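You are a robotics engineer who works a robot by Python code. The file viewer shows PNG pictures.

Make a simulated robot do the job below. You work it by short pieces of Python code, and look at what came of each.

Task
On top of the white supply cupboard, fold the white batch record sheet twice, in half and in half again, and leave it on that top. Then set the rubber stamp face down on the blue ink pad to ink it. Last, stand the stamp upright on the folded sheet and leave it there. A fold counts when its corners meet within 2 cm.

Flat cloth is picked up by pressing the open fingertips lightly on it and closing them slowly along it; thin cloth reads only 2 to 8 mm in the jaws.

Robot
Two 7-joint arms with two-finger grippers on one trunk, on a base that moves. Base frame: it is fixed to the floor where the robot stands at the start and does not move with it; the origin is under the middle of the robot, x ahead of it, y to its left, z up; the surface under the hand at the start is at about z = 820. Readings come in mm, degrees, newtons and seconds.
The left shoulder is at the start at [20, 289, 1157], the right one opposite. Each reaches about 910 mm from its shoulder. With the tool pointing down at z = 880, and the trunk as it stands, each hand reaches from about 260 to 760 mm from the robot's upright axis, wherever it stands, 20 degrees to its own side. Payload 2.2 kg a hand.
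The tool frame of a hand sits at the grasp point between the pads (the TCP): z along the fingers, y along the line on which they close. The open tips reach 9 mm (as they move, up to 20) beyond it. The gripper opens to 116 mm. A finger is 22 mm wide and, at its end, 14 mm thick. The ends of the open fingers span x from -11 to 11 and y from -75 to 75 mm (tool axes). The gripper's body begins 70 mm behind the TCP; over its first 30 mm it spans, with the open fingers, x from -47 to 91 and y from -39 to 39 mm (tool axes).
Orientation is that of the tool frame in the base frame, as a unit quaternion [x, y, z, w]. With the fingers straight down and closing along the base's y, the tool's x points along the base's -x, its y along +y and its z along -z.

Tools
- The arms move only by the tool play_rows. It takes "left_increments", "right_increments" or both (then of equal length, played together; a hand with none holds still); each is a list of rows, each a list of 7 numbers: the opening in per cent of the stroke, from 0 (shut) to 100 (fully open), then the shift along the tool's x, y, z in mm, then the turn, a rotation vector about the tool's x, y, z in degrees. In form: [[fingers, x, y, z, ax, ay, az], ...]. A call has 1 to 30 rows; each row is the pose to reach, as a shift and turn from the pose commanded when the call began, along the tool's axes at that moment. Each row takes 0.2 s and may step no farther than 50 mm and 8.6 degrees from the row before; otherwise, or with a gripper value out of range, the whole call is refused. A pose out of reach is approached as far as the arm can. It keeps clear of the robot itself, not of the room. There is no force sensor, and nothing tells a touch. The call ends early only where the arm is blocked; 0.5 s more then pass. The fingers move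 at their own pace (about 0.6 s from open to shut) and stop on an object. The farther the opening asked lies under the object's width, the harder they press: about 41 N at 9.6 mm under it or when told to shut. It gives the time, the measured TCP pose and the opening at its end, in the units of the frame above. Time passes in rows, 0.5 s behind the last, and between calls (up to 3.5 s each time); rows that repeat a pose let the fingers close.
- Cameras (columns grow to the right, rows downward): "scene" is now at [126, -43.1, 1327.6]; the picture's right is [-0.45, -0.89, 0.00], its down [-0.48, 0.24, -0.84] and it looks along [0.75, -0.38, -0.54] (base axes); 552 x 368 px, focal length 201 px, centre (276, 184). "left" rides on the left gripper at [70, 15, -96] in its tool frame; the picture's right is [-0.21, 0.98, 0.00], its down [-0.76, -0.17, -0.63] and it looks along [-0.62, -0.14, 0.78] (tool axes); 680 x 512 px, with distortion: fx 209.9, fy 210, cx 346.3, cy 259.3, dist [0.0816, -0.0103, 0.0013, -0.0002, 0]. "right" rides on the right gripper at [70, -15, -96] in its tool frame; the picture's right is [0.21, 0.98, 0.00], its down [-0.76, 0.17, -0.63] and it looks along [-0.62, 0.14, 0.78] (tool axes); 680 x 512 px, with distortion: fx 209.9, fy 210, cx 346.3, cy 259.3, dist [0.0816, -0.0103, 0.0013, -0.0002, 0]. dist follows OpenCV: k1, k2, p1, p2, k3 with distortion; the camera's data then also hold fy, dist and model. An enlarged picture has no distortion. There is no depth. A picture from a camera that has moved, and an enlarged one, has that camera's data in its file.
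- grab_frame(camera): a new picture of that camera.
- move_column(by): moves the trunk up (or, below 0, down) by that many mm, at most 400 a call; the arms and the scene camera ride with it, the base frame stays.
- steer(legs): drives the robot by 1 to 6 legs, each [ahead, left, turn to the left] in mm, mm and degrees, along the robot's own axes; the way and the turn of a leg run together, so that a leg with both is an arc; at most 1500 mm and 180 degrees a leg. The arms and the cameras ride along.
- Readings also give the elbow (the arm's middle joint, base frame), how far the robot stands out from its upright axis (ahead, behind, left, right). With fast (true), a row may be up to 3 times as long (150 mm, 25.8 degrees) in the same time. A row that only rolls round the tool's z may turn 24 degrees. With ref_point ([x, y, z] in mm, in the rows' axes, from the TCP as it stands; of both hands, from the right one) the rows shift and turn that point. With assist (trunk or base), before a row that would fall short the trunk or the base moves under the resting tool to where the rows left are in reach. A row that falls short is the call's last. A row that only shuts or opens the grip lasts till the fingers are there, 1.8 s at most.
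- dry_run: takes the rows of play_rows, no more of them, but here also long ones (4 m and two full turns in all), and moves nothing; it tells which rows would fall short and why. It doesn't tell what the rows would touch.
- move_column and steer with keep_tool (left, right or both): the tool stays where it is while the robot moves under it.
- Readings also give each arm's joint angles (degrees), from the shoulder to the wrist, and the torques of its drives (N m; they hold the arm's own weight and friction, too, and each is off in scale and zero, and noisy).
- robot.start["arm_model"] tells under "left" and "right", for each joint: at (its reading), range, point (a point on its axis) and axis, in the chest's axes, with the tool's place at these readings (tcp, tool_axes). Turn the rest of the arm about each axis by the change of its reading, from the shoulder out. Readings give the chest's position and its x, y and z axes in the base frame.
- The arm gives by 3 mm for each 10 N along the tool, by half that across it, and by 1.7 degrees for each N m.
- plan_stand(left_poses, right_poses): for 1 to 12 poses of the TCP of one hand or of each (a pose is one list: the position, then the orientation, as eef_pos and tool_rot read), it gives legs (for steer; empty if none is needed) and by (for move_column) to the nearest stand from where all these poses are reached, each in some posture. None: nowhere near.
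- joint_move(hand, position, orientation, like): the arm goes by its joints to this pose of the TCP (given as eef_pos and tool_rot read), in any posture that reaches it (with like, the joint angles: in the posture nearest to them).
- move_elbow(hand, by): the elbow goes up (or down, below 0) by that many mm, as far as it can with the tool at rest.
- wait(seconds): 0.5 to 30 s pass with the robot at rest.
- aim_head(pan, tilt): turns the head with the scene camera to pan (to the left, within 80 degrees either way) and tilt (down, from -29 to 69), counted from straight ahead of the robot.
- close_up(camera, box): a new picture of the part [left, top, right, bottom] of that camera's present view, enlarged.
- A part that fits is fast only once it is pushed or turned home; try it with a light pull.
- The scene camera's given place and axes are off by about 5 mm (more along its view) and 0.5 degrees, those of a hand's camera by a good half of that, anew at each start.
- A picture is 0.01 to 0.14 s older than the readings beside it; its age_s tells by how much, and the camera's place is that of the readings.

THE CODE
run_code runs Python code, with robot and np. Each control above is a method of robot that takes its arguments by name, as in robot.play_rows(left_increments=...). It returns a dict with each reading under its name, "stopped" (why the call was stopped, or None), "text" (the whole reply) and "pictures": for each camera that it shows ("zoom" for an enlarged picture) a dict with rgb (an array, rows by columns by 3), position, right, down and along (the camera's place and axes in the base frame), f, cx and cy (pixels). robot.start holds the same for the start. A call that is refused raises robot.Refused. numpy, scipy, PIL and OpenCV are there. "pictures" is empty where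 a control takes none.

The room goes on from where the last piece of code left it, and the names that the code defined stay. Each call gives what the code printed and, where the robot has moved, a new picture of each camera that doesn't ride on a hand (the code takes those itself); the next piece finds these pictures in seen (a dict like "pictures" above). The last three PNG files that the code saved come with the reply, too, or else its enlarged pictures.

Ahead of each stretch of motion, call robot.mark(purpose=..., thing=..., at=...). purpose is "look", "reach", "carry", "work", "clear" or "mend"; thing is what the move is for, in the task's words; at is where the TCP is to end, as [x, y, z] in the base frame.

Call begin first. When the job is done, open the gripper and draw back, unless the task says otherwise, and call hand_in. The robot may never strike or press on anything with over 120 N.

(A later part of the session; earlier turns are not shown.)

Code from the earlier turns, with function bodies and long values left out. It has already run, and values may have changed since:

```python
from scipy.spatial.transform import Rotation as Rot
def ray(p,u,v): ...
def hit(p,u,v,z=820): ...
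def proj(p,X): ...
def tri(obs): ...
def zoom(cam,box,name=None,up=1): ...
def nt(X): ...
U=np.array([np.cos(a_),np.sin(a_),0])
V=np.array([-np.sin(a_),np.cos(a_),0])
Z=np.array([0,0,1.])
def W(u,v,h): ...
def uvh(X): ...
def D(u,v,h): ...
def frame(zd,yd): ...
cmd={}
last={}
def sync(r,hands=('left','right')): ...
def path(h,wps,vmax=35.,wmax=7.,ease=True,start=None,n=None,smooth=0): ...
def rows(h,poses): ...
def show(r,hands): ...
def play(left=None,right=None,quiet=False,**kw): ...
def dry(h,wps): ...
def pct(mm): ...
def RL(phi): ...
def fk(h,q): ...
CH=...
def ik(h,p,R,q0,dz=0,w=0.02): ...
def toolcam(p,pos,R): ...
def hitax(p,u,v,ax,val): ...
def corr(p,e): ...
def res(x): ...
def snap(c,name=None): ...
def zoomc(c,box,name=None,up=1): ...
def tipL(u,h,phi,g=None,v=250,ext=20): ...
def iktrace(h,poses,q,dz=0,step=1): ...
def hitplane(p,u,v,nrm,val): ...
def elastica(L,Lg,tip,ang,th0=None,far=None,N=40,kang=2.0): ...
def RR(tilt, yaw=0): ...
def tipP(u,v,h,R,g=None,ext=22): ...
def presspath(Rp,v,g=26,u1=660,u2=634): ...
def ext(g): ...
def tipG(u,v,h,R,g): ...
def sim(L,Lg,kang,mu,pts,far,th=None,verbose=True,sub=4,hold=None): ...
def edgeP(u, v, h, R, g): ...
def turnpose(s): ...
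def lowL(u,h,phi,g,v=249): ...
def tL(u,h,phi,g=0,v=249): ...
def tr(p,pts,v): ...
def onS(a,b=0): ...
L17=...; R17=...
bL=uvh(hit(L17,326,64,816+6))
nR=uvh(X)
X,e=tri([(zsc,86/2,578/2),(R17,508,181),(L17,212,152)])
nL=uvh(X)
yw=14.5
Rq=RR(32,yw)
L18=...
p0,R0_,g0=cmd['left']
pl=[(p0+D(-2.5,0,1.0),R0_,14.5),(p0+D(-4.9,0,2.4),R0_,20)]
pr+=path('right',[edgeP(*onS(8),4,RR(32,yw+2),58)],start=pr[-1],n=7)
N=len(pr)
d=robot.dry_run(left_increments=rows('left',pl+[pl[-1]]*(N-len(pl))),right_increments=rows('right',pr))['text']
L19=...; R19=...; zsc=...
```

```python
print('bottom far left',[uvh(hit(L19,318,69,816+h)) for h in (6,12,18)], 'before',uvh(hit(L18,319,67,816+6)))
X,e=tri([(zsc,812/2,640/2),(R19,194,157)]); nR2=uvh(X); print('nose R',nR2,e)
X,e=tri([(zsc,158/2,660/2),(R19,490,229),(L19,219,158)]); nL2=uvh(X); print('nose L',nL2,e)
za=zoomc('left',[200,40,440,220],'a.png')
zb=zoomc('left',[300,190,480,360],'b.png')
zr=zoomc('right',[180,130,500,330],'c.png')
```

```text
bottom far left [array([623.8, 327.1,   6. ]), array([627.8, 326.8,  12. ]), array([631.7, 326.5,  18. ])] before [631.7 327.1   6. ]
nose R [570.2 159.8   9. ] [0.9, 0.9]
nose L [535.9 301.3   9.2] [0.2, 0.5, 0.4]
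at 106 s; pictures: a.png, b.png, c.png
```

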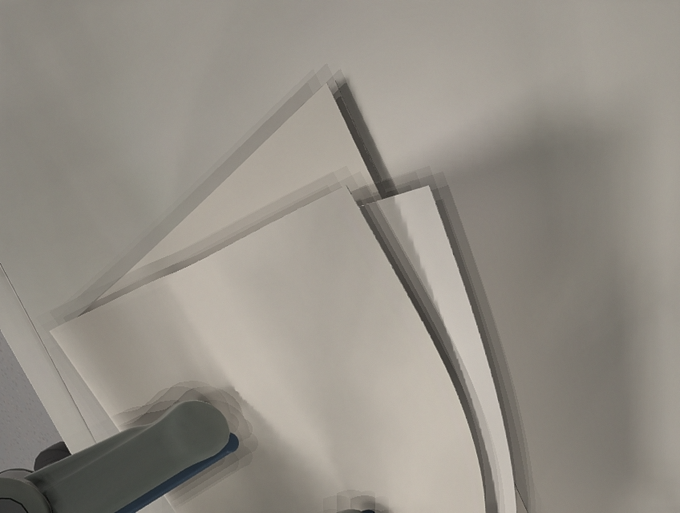

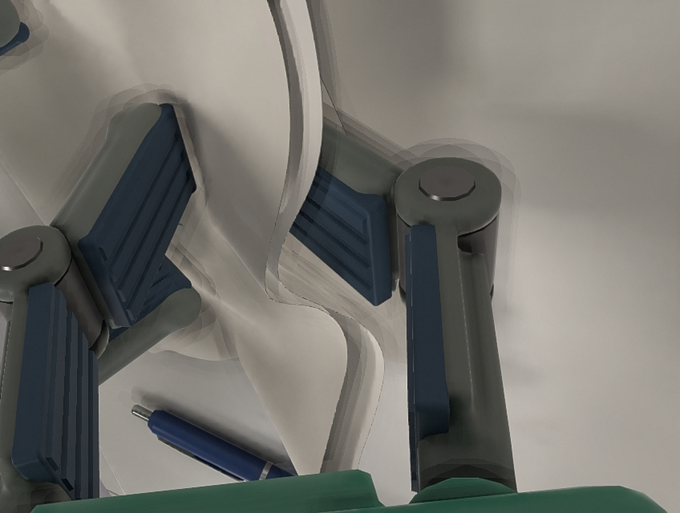

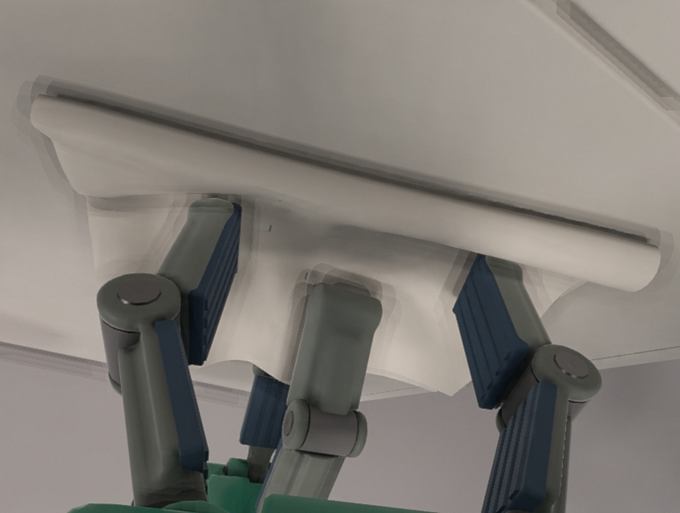

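```python
print('far edge by the finger',[uvh(hit(zb,*uv,816+5)) for uv in [(328,100),(343,128)]])
p0,R0_,g0=cmd['left']
pl=[(p0+D(-4,0,0.5),R0_,g0),(p0+D(-8,0,0),R0_,g0),(p0+D(-8,0,-5),R0_,g0),(p0+D(-8,0,-5),R0_,g0)]
d=robot.dry_run(left_increments=rows('left',pl))['text']; print(d)
if 'every row' in d:
    r=play(left=pl); show(r,['right'])
    L20=snap('left','a.png'); zb=zoomc('left',[300,150,460,300],'b.png'); zr=zoomc('right',[180,130,500,330],'c.png')
```

```text
far edge by the finger [array([644.1, 259.3,   5. ]), array([646.4, 253.4,   5. ])]
every row is in reach
left uvh [621.8 247.3  21.7] err [-0.7 -1.7  2. ] rot err 0.3 gap 23.0 elbow nt [ 435.5  427.6 1195.9] q [97.3, 4.6, 42.7, 59.3, -38.6, -79.5, -60.1] tau [25.77, -0.62, 1.6, -2.72, 0.29, -0.62, -0.26]
chest [128.9, 28.0, 1172.2] stopped None
right uvh [574.9 236.6  26.2] err [-1.5 -0.4 -0. ] rot err 0.2 gap 65.5 elbow nt [ 486.4  -37.  1216.4] q [100.2, -14.9, 55.0, 88.1, -115.9, -56.6, 106.6] tau [18.92, 2.96, 5.83, -2.51, -0.25, 0.11, 0.06]
chest [128.9, 28.0, 1172.2] stopped None
at 107 s; pictures: scene, a.png, b.png, c.png
```

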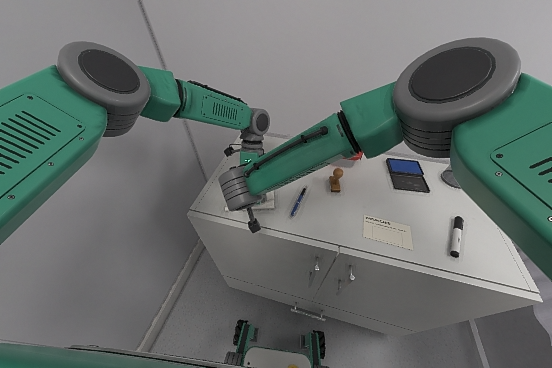

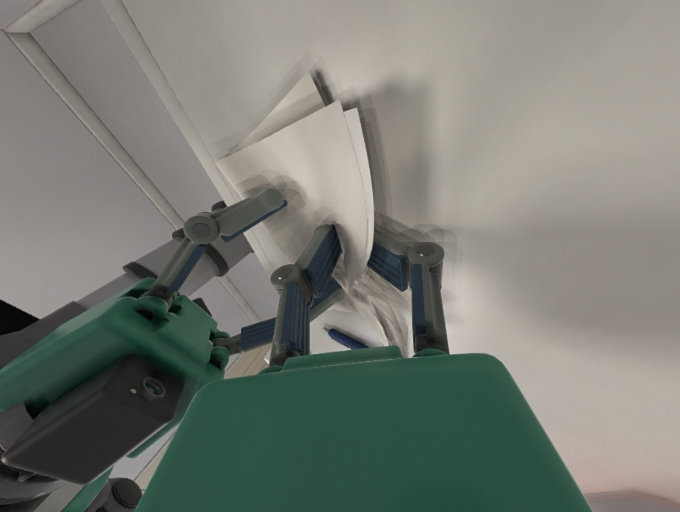

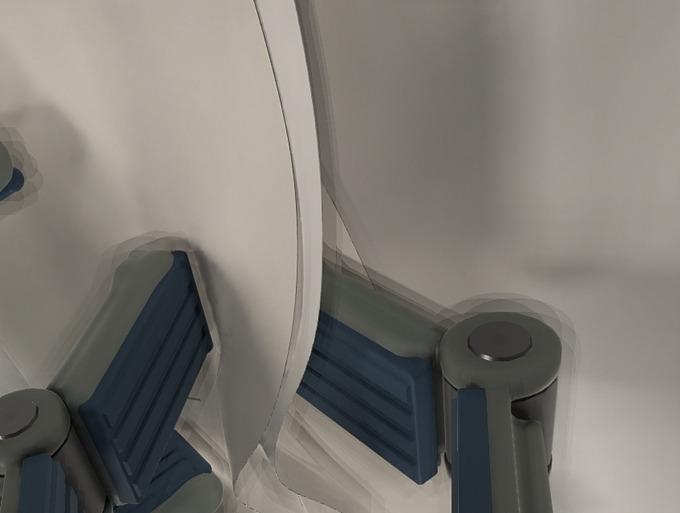

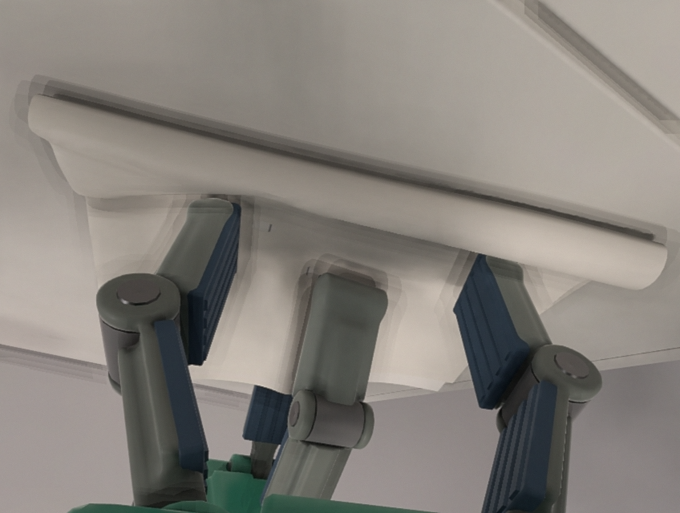

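```python
print('bottom far left',[uvh(hit(L20,311,70,816+h)) for h in (6,12,18)])
fe=[uvh(hit(zb,*uv,816+5)) for uv in [(325,187),(372,282)]]; print('far edge',fe)
X,e=tri([(zr,667,250),(L20,216,160)]); nL2=uvh(X); print('nose L',nL2,e)
nR2=uvh(hit(zr,30,100,816+9)); print('nose R',nR2)
c=(nL2-nR2)[:2]; c/=np.linalg.norm(c); m=np.array([c[1],-c[0]])
print('nose yaw',np.degrees(np.arctan2(m[1],m[0])),'bottom lengths',[(f[:2]-nR2[:2])@m for f in fe],[(uvh(hit(L20,311,70,816+h))[:2]-nR2[:2])@m for h in (6,12,18)])
print('far edge yaw',np.degrees(np.arctan2(-(fe[0]-fe[1])[0],(fe[0]-fe[1])[1])))
za=zoomc('left',[270,45,390,135],'a.png')
```

```text
bottom far left [array([616.1, 328. ,   6. ]), array([620.2, 327.7,  12. ]), array([624.3, 327.3,  18. ])]
far edge [array([634.5, 272.7,   5. ]), array([640.3, 256.1,   5. ])]
nose L [532.1 301.2   8.3] [1.5, 1.5]
nose R [567. 160.   9.]
nose yaw 13.855871372066831 bottom lengths [np.float64(92.51946753693511), np.float64(94.19541554399268)] [np.float64(87.94875315406293), np.float64(91.85616697970194), np.float64(95.76358080534094)]
far edge yaw 19.334678831530475
at 107 s; pictures: a.png
```

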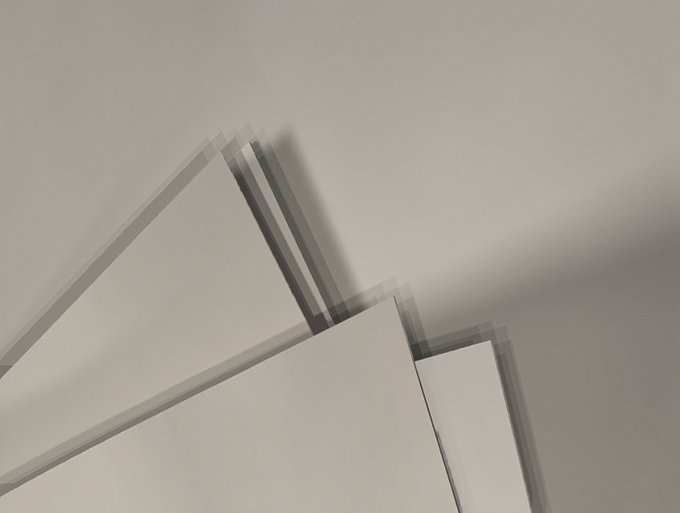

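```python
p0,R0_,g0=cmd['right']
cen=nR2[:2]-21*c
def turned(p,R,ang,cen,dz=0):
    Rz=Rot.from_rotvec([0,0,np.radians(ang)]); C=W(cen[0],cen[1],0)
    return (C+Rz.apply(p-C)+dz*Z,Rz*R)
pr=[(p0-1.8*Z,R0_,g0)]+[turned(p0,R0_,8.1*s,cen,-1.8)+(g0,) for s in (.1,.25,.45,.65,.82,.94,1)]
pl=[(cmd['left'][0]-1*Z,cmd['left'][1],cmd['left'][2])]
print(uvh(pr[-1][0])-uvh(p0))
d=robot.dry_run(left_increments=rows('left',pl*len(pr)),right_increments=rows('right',pr))['text']; print(d)
if 'every row' in d:
    r=play(left=pl,right=pr)
    L21=snap('left','a.png'); zb=zoomc('left',[190,40,450,290],'b.png'); zr=zoomc('right',[180,130,500,330],'c.png')
```

```text
[-13.8  -0.3  -1.8]
every row is in reach
left uvh [621.  247.2  18.2] err [-1.4 -1.8 -0.5] rot err 0.2 gap 23.6 elbow nt [ 436.3  430.4 1192.9] q [97.4, 4.6, 42.6, 59.5, -38.4, -79.8, -60.0] tau [28.67, -0.07, 2.3, -7.6, -0.2, 1.12, -0.25]
right uvh [565.5 234.7  27.2] err [ 2.8 -2.   2.8] rot err 1.0 gap 65.5 elbow nt [ 491.   -45.8 1220.7] q [101.2, -12.9, 54.8, 92.1, -119.4, -53.2, 103.5] tau [15.58, -0.13, 7.55, 2.1, 0.54, 1.17, 0.01]
chest [130.5, 28.3, 1167.7] stopped None
at 109 s; pictures: scene, a.png, b.png, c.png
```

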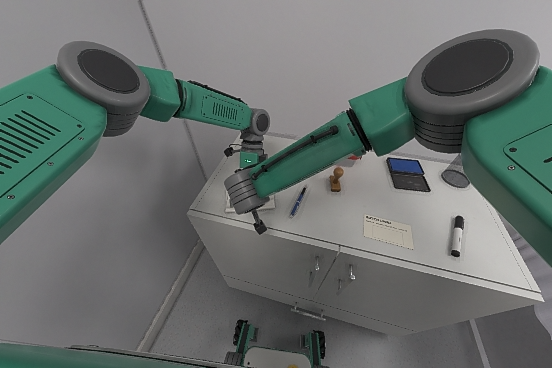

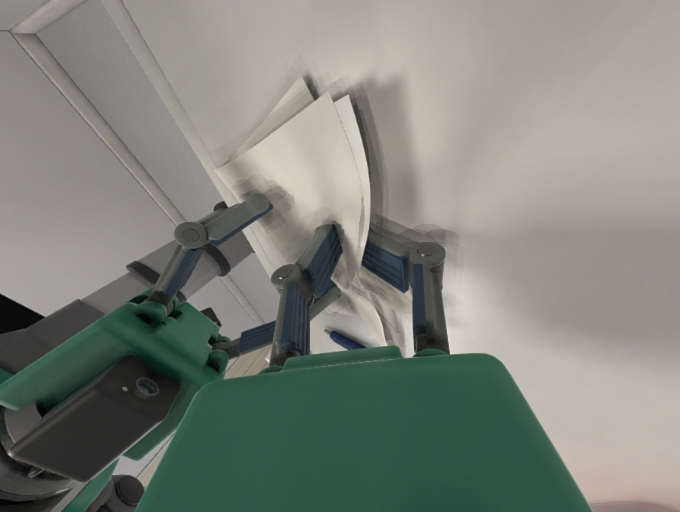

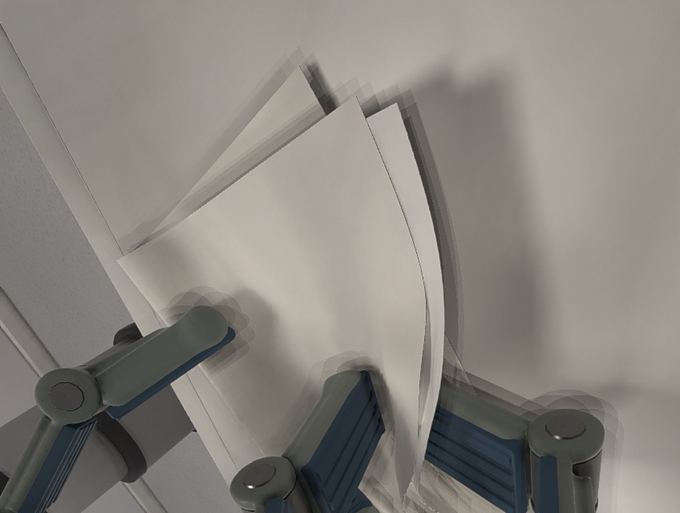

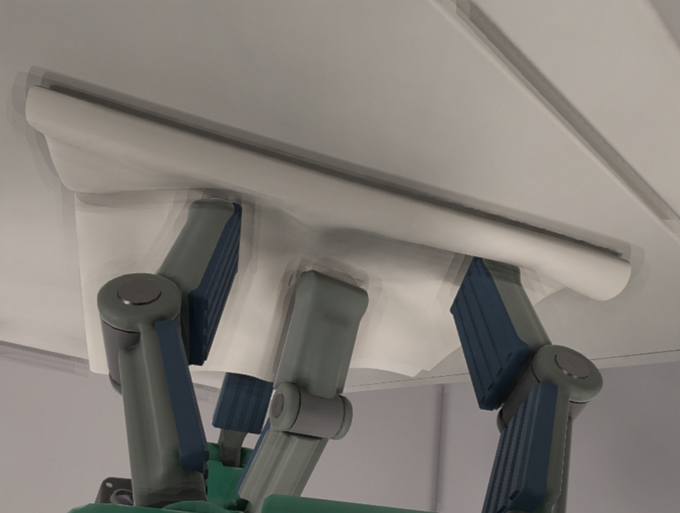

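```python
def bottomlen(nR2,nL2,pts):
    c=(nL2-nR2)[:2]; c/=np.linalg.norm(c); m=np.array([c[1],-c[0]])
    print('nose yaw %.1f'%np.degrees(np.arctan2(m[1],m[0])),'(a,b) of points',[(round((f[:2]-nR2[:2])@m,1),round((f[:2]-nR2[:2])@c,1)) for f in pts]); return c,m
X,e=tri([(zr,631,268),(zb,118,261)]); nL2=uvh(X); print('nose L',nL2,e)
nR2=uvh(hit(zr,27,95,816+9)); print('nose R',nR2)
fe=[uvh(hit(zb,*uv,816+5)) for uv in [(446,340),(467,385)]]; print(fe)
bl=[uvh(hit(zb,298,66,816+h)) for h in (6,12,18)]; print(bl)
c,m=bottomlen(nR2,nL2,fe+bl)
for n_,a,b in (('L4 left corner',(413,377),(355,96)),):
    X,e=tri([(zr,*a),(zb,*b)]); print(n_,uvh(X),e); bottomlen(nR2,nL2,[uvh(X)])
zsc=zoomc('scene',[245,175,290,220],'a.png',2)
zb2=zoomc('left',[310,230,440,370],'b.png')
```

```text
nose L [524.7 295.3  10.6] [1.7, 1.7]
nose R [568.2 157.8   9. ]
[array([630.2, 269.6,   5. ]), array([634.2, 256.7,   5. ])]
[array([608.8, 327.4,   6. ]), array([613.3, 327.1,  12. ]), array([617.9, 326.8,  18. ])]
nose yaw 17.6 (a,b) of points [(np.float64(92.8), np.float64(87.9)), (np.float64(92.7), np.float64(74.4)), (np.float64(89.8), np.float64(149.4)), (np.float64(94.1), np.float64(147.8)), (np.float64(98.3), np.float64(146.1))]
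L4 left corner [633.6 318.8  23.6] [3.2, 3.2]
nose yaw 17.6 (a,b) of points [(np.float64(110.9), np.float64(133.7))]
at 109 s; pictures: a.png, b.png
```

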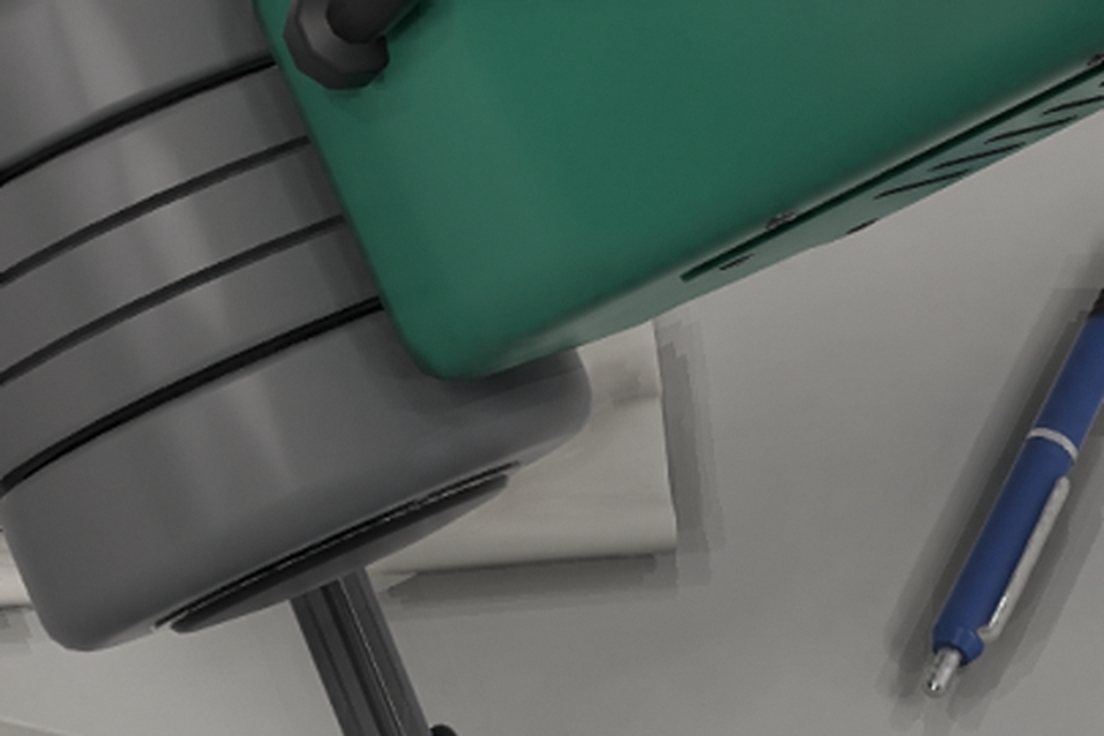

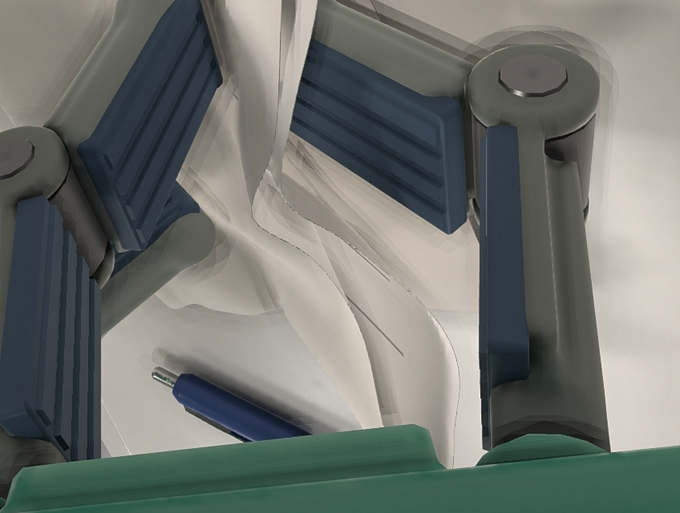

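```python
def jac(h,q):
    q=np.array(q,float); a=fk(h,q)[0]; J=[]
    for i in range(7):
        dq=np.zeros(7); dq[i]=.01; J.append(CH[1].apply(fk(h,q+dq)[0]-a)/np.radians(.01)/1000)
    return np.array(J)
def force(h,q,tau,tau0):
    J=jac(h,q); w=1/np.array([1,1,.7,.7,.2,.2,.2])
    F=np.linalg.lstsq(J*w[:,None],-(np.array(tau)-tau0)*w,rcond=None)[0]; return np.array([F@U,F@V,F[2]])
r=last['r']
print('right',force('right',r['right_joint angles'],r['right_joint torques'],np.array([21.0,2.5,7.5,-2.9,-.6,.15,.08])))
print('right, first pull',force('right',[100.2,-14.9,54.9,87.9,-116.2,-56.6,106.8],[17.55,1.48,6.21,0.07,0.39,0.26,0.14],np.array([21.0,2.5,7.5,-2.9,-.6,.15,.08])))
t0_=np.array([29.2,.2,1.8,-5.3,.15,-.6,-.3])
print('left',force('left',r['left_joint angles'],r['left_joint torques'],t0_))
print('left before',force('left',[97.3,4.6,42.7,59.3,-38.6,-79.5,-60.1],[25.77,-0.62,1.6,-2.72,0.29,-0.62,-0.26],t0_))
zc=zoomc('right',[430,190,510,260],'a.png'); zd=zoomc('right',[185,135,275,225],'b.png')
```

```text
right [8.  0.4 4.7]
right, first pull [4.3 2.6 3.9]
left [-7.   2.5  4.4]
left before [3.5 1.  5. ]
at 109 s; pictures: a.png, b.png
```

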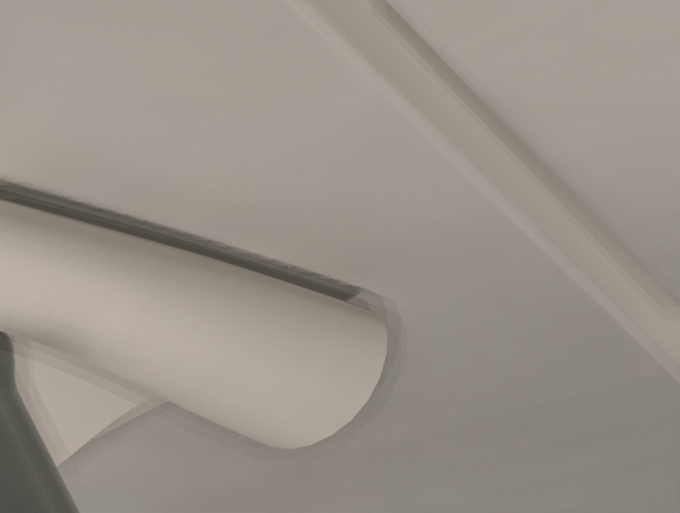

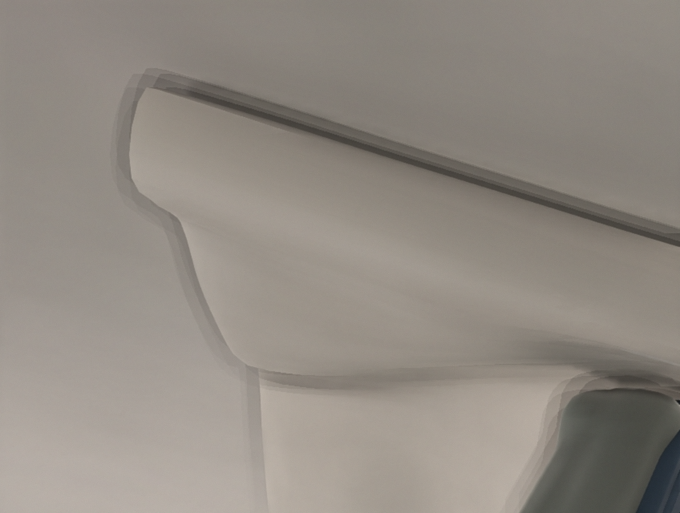

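```python
RLc=cmd['left'][1]
pl=[(W(620,249,24),RLc,24),(W(616,249,28),RLc,30),(W(615,249,28.2),RLc,32),(W(615,249,28.2),RLc,32)]
p0,R0_,g0=cmd['right']; M=D(m[0],m[1],0)
p1=p0+1.8*Z+D(1.5,-1,0)
pr=[(p1,R0_,g0)]*4+[(p1-17*s*M,R0_,g0) for s in (.1,.25,.45,.65,.82,.94,1)]
d=robot.dry_run(left_increments=rows('left',pl+[pl[-1]]*7),right_increments=rows('right',pr))['text']; print(d)
if 'every row' in d:
    r=play(left=pl,right=pr)
    print('right',force('right',r['right_joint angles'],r['right_joint torques'],np.array([20.5,2.5,7.5,-2.9,-.6,.15,.08])),'left',force('left',r['left_joint angles'],r['left_joint torques'],t0_))
    L22=snap('left','a.png'); zb=zoomc('left',[190,40,450,290],'b.png'); zr=zoomc('right',[180,130,500,330],'c.png')
```

```text
every row is in reach
left uvh [612.6 246.   28.4] err [-2.4 -3.   0.2] rot err 0.5 gap 36.6 elbow nt [ 435.4  437.6 1206.6] q [99.4, 5.8, 42.7, 63.4, -38.3, -78.4, -58.9] tau [27.81, 0.46, 1.95, -6.28, -0.21, -0.07, -0.23]
right uvh [549.  230.7  27.3] err [1.1 0.1 1.1] rot err 0.4 gap 65.5 elbow nt [ 490.   -47.4 1225.4] q [101.9, -12.7, 55.0, 95.4, -120.3, -54.2, 105.9] tau [18.05, 1.82, 7.24, -0.64, 0.0, 0.29, 0.14]
chest [130.7, 28.8, 1167.4] stopped None
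right [3.7 2.  1.2] left [-2.2  0.1  2.7]
at 111 s; pictures: scene, a.png, b.png, c.png
```

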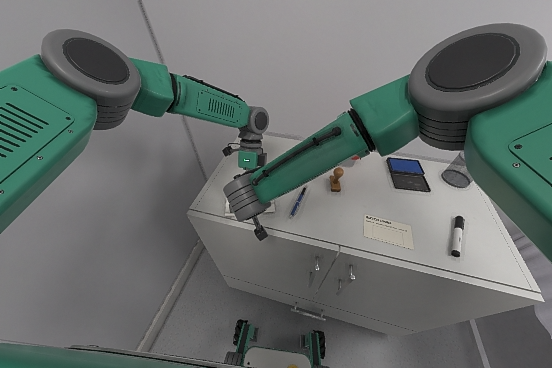

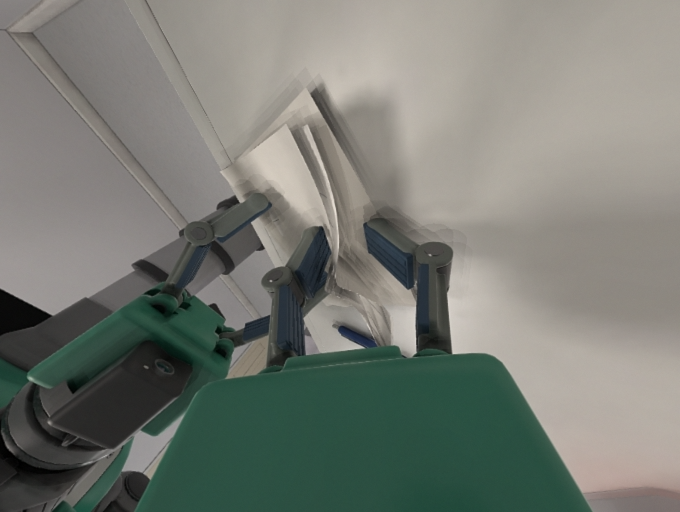

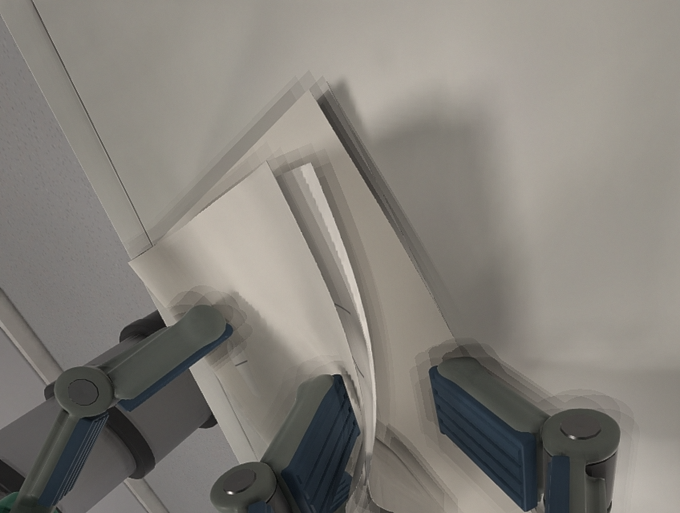

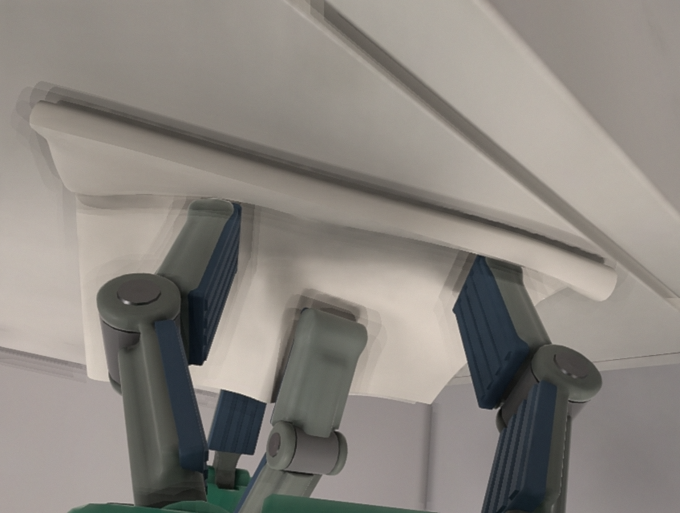

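```python
X,e=tri([(zr,617,275),(zb,128,263)]); nL2=uvh(X); print('nose L',nL2,e)
nR2=uvh(hit(zr,30,110,816+8)); print('nose R',nR2)
fe=[uvh(hit(zb,*uv,816+5)) for uv in [(420,272),(455,338)]]+[uvh(hit(L22,413,303,816+5))]; print(fe)
bl=[uvh(hit(zb,308,90,816+h)) for h in (6,12,18)]; print(bl)
c,m=bottomlen(nR2,nL2,fe+bl)
X,e=tri([(zr,431,403),(zb,267,161)]); print('L4 left corner',uvh(X),e); bottomlen(nR2,nL2,[uvh(X)])
zb2=zoomc('left',[310,230,440,370],'b.png'); za=zoomc('left',[265,60,385,160],'a.png')
```

```text
nose L [511.7 292.7  11.1] [1.5, 1.5]
nose R [559.2 153.9   8. ]
[array([615.5, 283.8,   5. ]), array([622.2, 265.9,   5. ]), array([641.3, 187.7,   5. ])]
[array([597.7, 323.5,   6. ]), array([602.1, 323.5,  12. ]), array([606.5, 323.5,  18. ])]
nose yaw 18.9 (a,b) of points [(np.float64(95.3), np.float64(104.7)), (np.float64(95.9), np.float64(85.6)), (np.float64(88.7), np.float64(5.3)), (np.float64(91.3), np.float64(148.0)), (np.float64(95.5), np.float64(146.6)), (np.float64(99.7), np.float64(145.1))]
L4 left corner [607.  315.7  35.1] [0.2, 0.2]
nose yaw 18.9 (a,b) of points [(np.float64(97.6), np.float64(137.6))]
at 111 s; pictures: b.png, a.png
```

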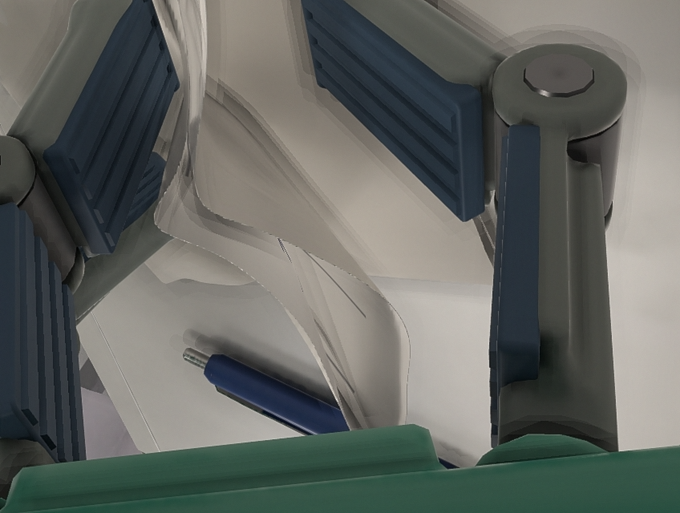

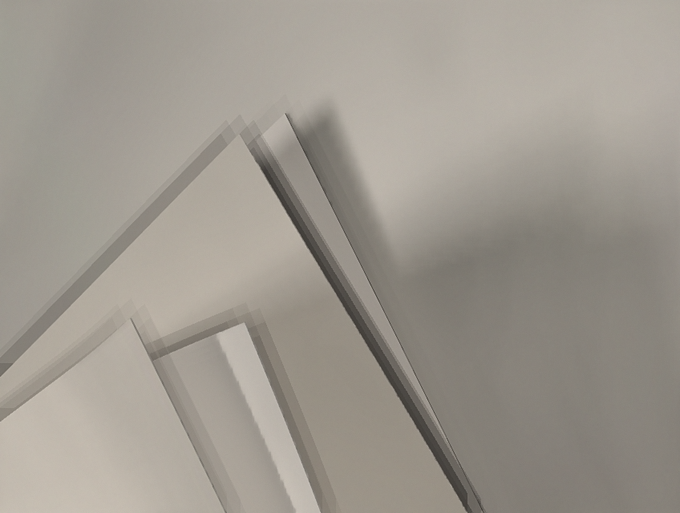

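```python
print([uvh(hit(zb2,*uv,816+h)) for uv in [(476,222),(493,262)] for h in (5,10)]); bottomlen(nR2,nL2,[uvh(hit(zb2,*uv,816+5)) for uv in [(476,222),(493,262)]])
pl0=cmd['left'][0]; M=D(m[0],m[1],0)
pl=[(pl0-1.5*Z,RLc,32)]+[(pl0-1.5*Z+5*s*M,RLc,32) for s in (.15,.4,.65,.88,1)]
p0,R0_,g0=cmd['right']
pr=[(p0,R0_,g0)]+[(p0-10*s*M,R0_,g0) for s in (.15,.4,.65,.88,1)]
d=robot.dry_run(left_increments=rows('left',pl),right_increments=rows('right',pr))['text']; print(d)
if 'every row' in d:
    r=play(left=pl,right=pr)
    print('right',force('right',r['right_joint angles'],r['right_joint torques'],np.array([20.3,2.5,7.5,-2.9,-.6,.15,.08])),'left',force('left',r['left_joint angles'],r['left_joint torques'],t0_))
    L23=snap('left'); zb=zoomc('left',[190,40,450,290],'b.png'); zr=zoomc('right',[180,130,500,330],'c.png'); zb2=zoomc('left',[310,230,440,370],'a.png')
```

```text
[array([640.6, 202.4,   5. ]), array([642.1, 208.4,  10. ]), array([643.6, 191.3,   5. ]), array([645. , 197.9,  10. ])]
nose yaw 18.9 (a,b) of points [(np.float64(92.7), np.float64(19.5)), (np.float64(92.0), np.float64(8.0))]
every row is in reach
left uvh [618.2 248.4  26.2] err [-1.5 -2.2 -0.5] rot err 0.5 gap 36.6 elbow nt [ 434.2  437.  1203.4] q [98.8, 5.5, 42.7, 61.7, -38.2, -79.1, -59.8] tau [29.17, 0.9, 1.37, -5.79, -0.18, -0.16, -0.25]
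right uvh [538.2 227.7  27.3] err [-0.4  0.4  1.1] rot err 0.1 gap 65.5 elbow nt [ 488.5  -48.  1225.2] q [102.2, -12.7, 55.1, 97.3, -121.0, -54.9, 107.7] tau [18.11, 2.59, 6.47, -0.73, -0.15, 0.13, 0.07]
chest [130.3, 28.7, 1167.4] stopped None
right [2.3 2.2 1.9] left [-2.1 -0.4  1.6]
at 113 s; pictures: scene, b.png, c.png, a.png
```

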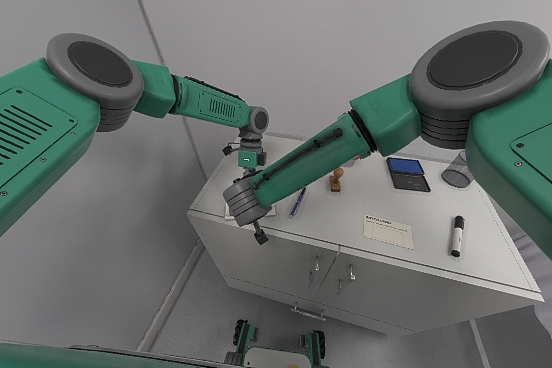

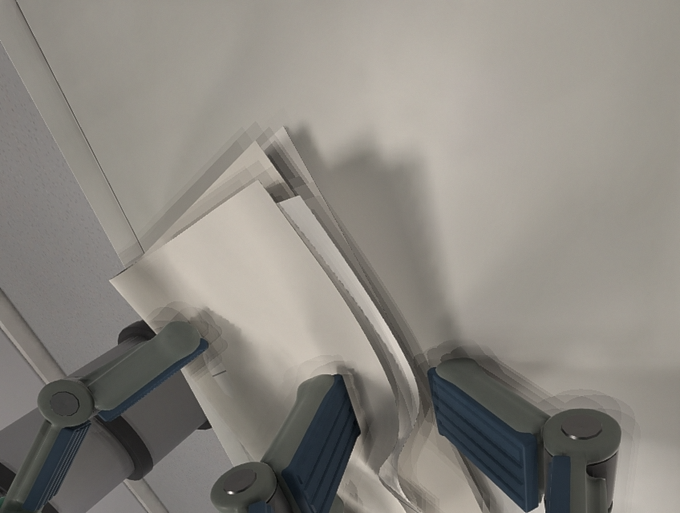

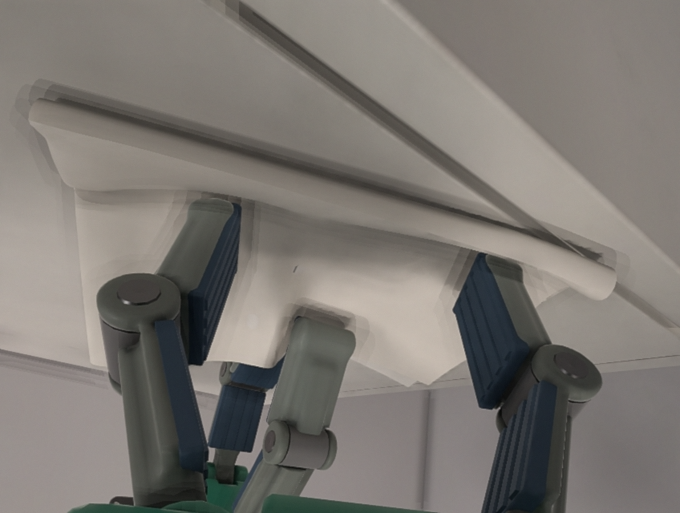

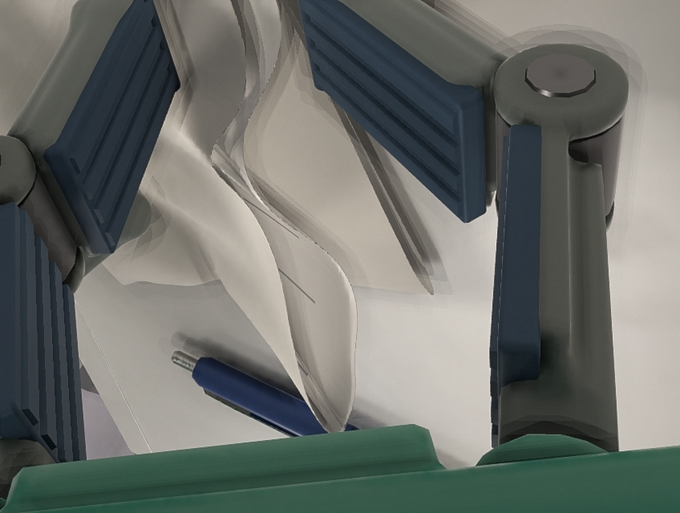

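```python
X,e=tri([(zr,617,275),(zb,109,280)]); nL2=uvh(X); print('nose L',nL2,e)
nR2=uvh(hit(zr,29,108,816+8)); print('nose R',nR2)
pts=[uvh(hit(zb2,433,293,816+h)) for h in (4,8)]+[uvh(hit(zb,283,126,816+h)) for h in (3,8)]+[uvh(hit(zb,256,142,816+h)) for h in (6,12)]
print(pts); c,m=bottomlen(nR2,nL2,pts)
for n_,a,b,z_ in (('L4 left',(408,387),(258,180),zb),('L3 left',(428,384),(301,196),zb),('top right',(90,362),(343,431),zb2)):
    X,e=tri([(zr,*a),(z_,*b)]); print(n_,uvh(X),e); bottomlen(nR2,nL2,[uvh(X)])
```

```text
nose L [501.7 288.9  11.5] [1.1, 1.1]
nose R [548.5 151.1   8. ]
[array([635.9, 176.7,   4. ]), array([637.5, 182.6,   8. ]), array([591.8, 319.6,   3. ]), array([596. , 319.8,   8. ]), array([584.9, 318.1,   6. ]), array([590.5, 318.4,  12. ])]
nose yaw 18.8 (a,b) of points [(np.float64(90.9), np.float64(-3.9)), (np.float64(94.4), np.float64(1.2)), (np.float64(95.2), np.float64(145.6)), (np.float64(99.2), np.float64(144.5)), (np.float64(88.2), np.float64(146.4)), (np.float64(93.6), np.float64(144.9))]
L4 left [607.  311.2  29.1] [3.6, 3.6]
nose yaw 18.8 (a,b) of points [(np.float64(106.9), np.float64(132.8))]
L3 left [604.8 311.8  24.1] [4.2, 4.2]
nose yaw 18.8 (a,b) of points [(np.float64(105.0), np.float64(134.0))]
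top right [630.7 180.9  42.6] [0.3, 0.3]
nose yaw 18.8 (a,b) of points [(np.float64(87.4), np.float64(1.8))]
at 113 s; pictures: none, as the robot has not moved
```

```python
pl0=cmd['left'][0]
pl=path('left',[(pl0+D(8,0,22),RL(116),34),(pl0+D(35,10,65),RL(108),34),(W(700,290,125),RL(98),25)],vmax=20,wmax=5,smooth=1)
p0,R0_,g0=cmd['right']; n_mid=(nR2+nL2)[:2]/2; tgt=np.array([570,236.])
def moved(s):
    p,R=turned(p0,R0_,-17*s,n_mid,-1.2); return (p+D(*(tgt-n_mid)*s,0),R,g0)
pr=[(p0-1.2*Z,R0_,g0)]*4+[moved(s) for s in (.05,.15,.3,.45,.6,.75,.88,.96,1)]
N=max(len(pl),len(pr))
d=robot.dry_run(left_increments=rows('left',pl+[pl[-1]]*(N-len(pl))),right_increments=rows('right',pr+[pr[-1]]*(N-len(pr))))['text']; print(len(pl),d)
if 'every row' in d:
    robot.mark(purpose='mend',thing='batch record sheet',at=[float(x) for x in pr[-1][0]])
    r=play(left=pl,right=pr)
    L24=snap('left','a.png'); zr=zoomc('right',[180,130,500,330],'c.png')
    zb=zoomc('left',[190,90,400,310],'b.png')
```

```text
9 every row is in reach
left uvh [699.2 288.6 124.4] err [-0.8 -1.4 -0.6] rot err 0.3 gap 27.5 elbow nt [ 412.9  467.3 1275.4] q [110.0, 10.9, 44.4, 64.9, -46.5, -71.4, -59.3] tau [29.91, -0.06, 2.65, -7.29, 0.06, -0.05, -0.26]
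right uvh [584.7 239.6  27.2] err [-0.3  0.5  2.2] rot err 0.1 gap 65.5 elbow nt [ 482.1  -26.9 1205.5] q [98.5, -16.5, 56.1, 83.5, -112.9, -61.2, 110.0] tau [18.28, 1.94, 5.97, -2.53, -0.25, 0.19, 0.03]
chest [130.0, 28.7, 1171.6] stopped None
at 116 s; pictures: scene, a.png, c.png, b.png
```

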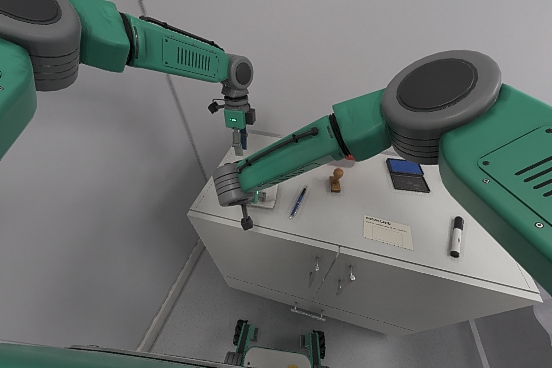

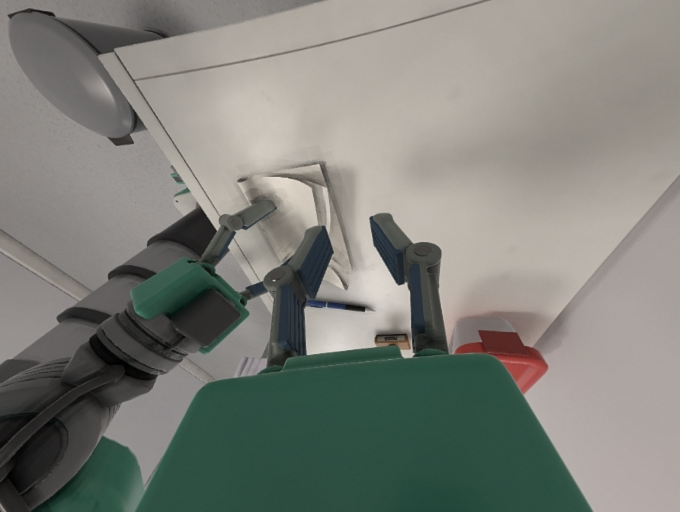

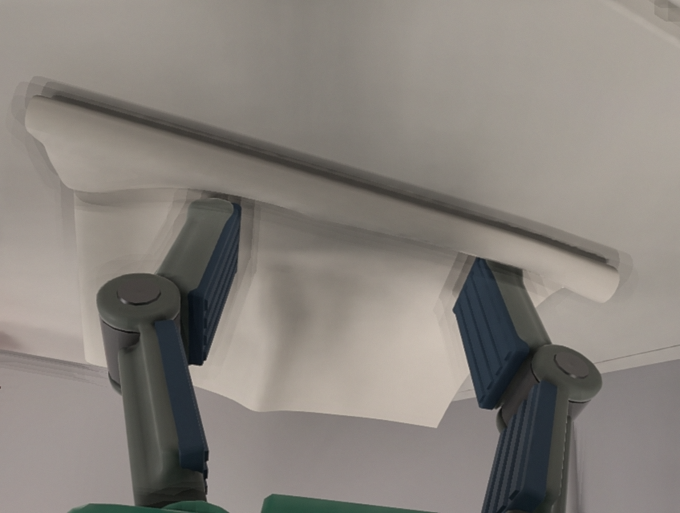

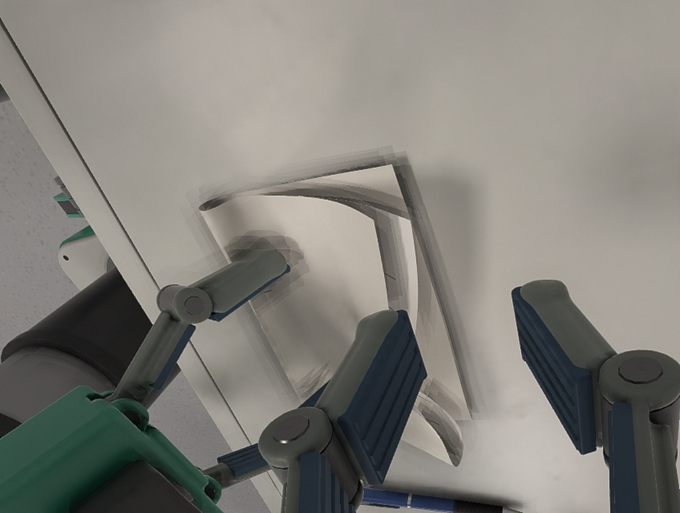

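```python
za=zoomc('left',[228,150,338,215],'a.png')
zt=zoomc('left',[230,165,270,195],'b.png')
X,e=tri([(zr,619,280),(zb,199,208)]); nL2=uvh(X); print('nose L',nL2,e)
nR2=uvh(hit(zr,26,105,816+8)); print('nose R',nR2)
X,e=tri([(zr,436,428),(zb,374,221)]); print('L4 left',uvh(X),e)
X,e=tri([(zr,85,360),(zb,456,466)]); print('top right',uvh(X),e)
print('bottom L',uvh(hit(zb,408,164,816+3)),uvh(hit(zb,392,165,816+6)),'bottom R',uvh(hit(zb,470,419,816+5)))
```

```text
nose L [567.9 309.6  10.8] [0.3, 0.3]
nose R [570.  162.3   8. ]
L4 left [659.  303.2  45.5] [0.2, 0.2]
top right [657.7 166.   41.4] [0.6, 0.6]
bottom L [664. 309.   3.] [658.3 310.6   6. ] bottom R [661.  166.2   5. ]
at 116 s; pictures: a.png, b.png
```

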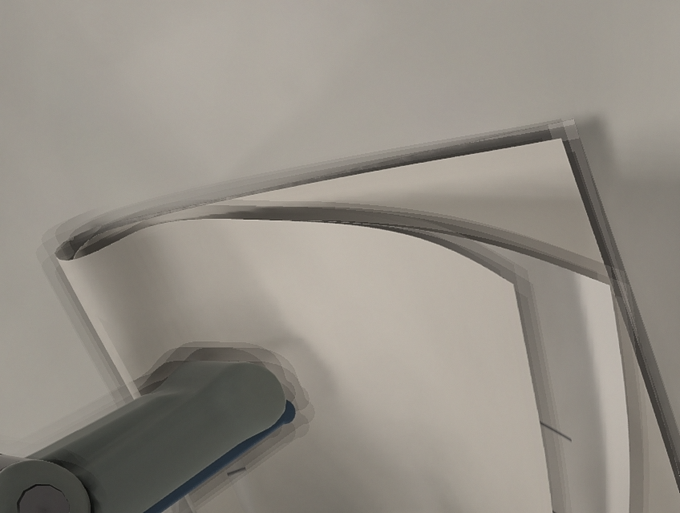

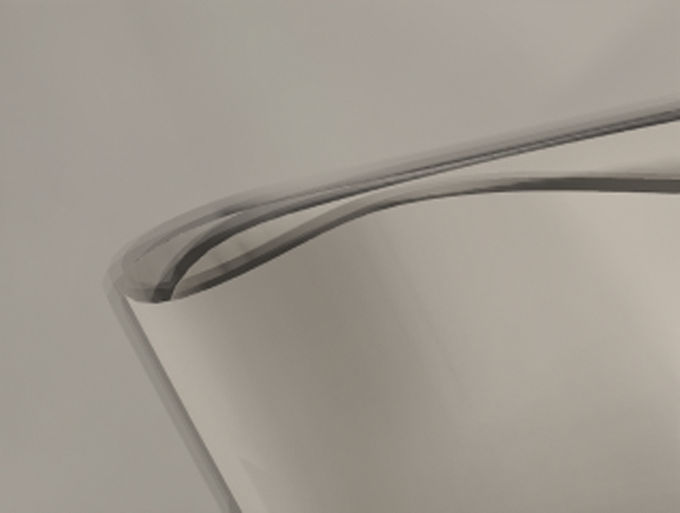

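```python
for v in (309.6,):
    o=tr(zt,[(680,119),(500,157),(350,182),(250,202),(180,228),(135,258),(122,280),(128,296),(150,303),(190,297),(260,267),(340,224),(400,203),(480,194),(680,192)],v)
    print(o[:,[0,2]].round(1).tolist())
    print('inner',tr(zt,[(450,178),(300,208),(220,235),(180,270),(172,295)],v)[:,[0,2]].round(1).tolist())
pts=[(70,260),(110,245),(150,227),(200,219),(300,221),(380,228),(450,249),(514,284)]
vs=np.linspace(309.6,303.2,len(pts))
o=np.array([uvh(hitplane(za,*p,V,v)) for p,v in zip(pts,vs)]); print(o[:,[0,2]].round(1).tolist(),np.linalg.norm(np.diff(o,axis=0),axis=1).sum())
```

```text
[[601.3, -2.2], [588.5, -1.7], [576.6, -2.8], [569.0, -2.8], [565.3, 0.1], [564.9, 5.1], [566.6, 9.5], [569.3, 13.3], [572.4, 15.7], [575.5, 16.0], [578.5, 12.5], [581.0, 6.5], [584.3, 4.4], [590.9, 5.9], [608.6, 13.9]]
inner [[586.1, 0.9], [575.0, 1.0], [570.4, 3.6], [571.1, 9.8], [573.5, 14.9]]
[[573.4, 15.9], [576.3, 8.3], [578.4, -1.5], [586.8, -3.9], [610.1, 5.4], [627.7, 14.1], [643.8, 27.5], [658.4, 44.0]] 114.80673201031829
at 116 s; pictures: none, as the robot has not moved
```

```python
def RP(phi,side,yaw=0):
    f=np.radians(phi); return Rot.from_rotvec([0,0,np.radians(yaw)])*frame(D(np.cos(f),0,-np.sin(f)),side*D(np.sin(f),0,np.cos(f)))
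def lowR(u,v,h,phi,g,side,yaw=0):
    R=RP(phi,side,yaw); half=max(g*1.16-1,0)/2
    return (W(u,v,h)+half*side*R.apply([0,1,0])-ext(g)*R.apply([0,0,1]),R,g)
p0,R0_,g0=cmd['right']
for side in (1,-1):
    pr=path('right',[(p0+D(-3,0,32),None,None)],n=3)
    pr+=path('right',[lowR(548,236,36,55,27,side)],start=pr[-1],wmax=8)
    pr2=path('right',[lowR(565,236,7,55,27,side)],start=pr[-1],n=3)
    print(side,len(pr),robot.dry_run(right_increments=rows('right',pr+pr2))['text'][:250]); iktrace('right',pr+pr2,np.array(last['r']['right_joint angles']),dz=14,step=50)
```

```text
1 17 every row is in reach
0 [  99.   -16.4   56.7   83.1 -111.9  -61.4  108.8] 0.0 [ 481.   -25.2 1207.8]
19 [  53.2  -10.5  102.9   83.9 -164.  -100.4  172. ] 4.2 [432.3 -64.5 965.7]
-1 15 every row is in reach
0 [  99.   -16.4   56.7   83.1 -111.9  -61.4  108.8] 0.0 [ 481.   -25.2 1207.8]
17 [ 104.1  -23.    50.8   84.2 -107.5  -61.3   32.1] 0.0 [ 456.     8.2 1231.1]
at 116 s; pictures: scene
```

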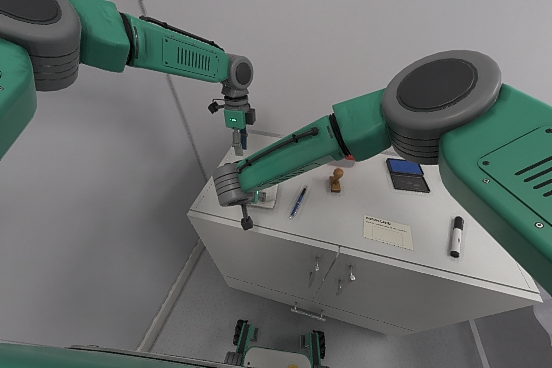

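```python
r=play(right=pr)
R25=snap('right','c.png'); za=zoomc('left',[222,145,342,220],'a.png'); zb=zoomc('left',[190,90,400,310],'b.png')
```

```text
right uvh [550.4 235.7  60.6] err [ 1.5 -0.3 -0.6] rot err 0.4 gap 34.0 elbow nt [ 472.6  -15.1 1221.1] q [101.2, -17.9, 60.5, 89.3, -112.7, -72.1, 30.5] tau [19.85, 2.53, 7.85, -2.66, -0.57, -0.21, 0.04]
chest [132.0, 29.5, 1172.5] stopped None
at 120 s; pictures: scene, c.png, a.png, b.png
```

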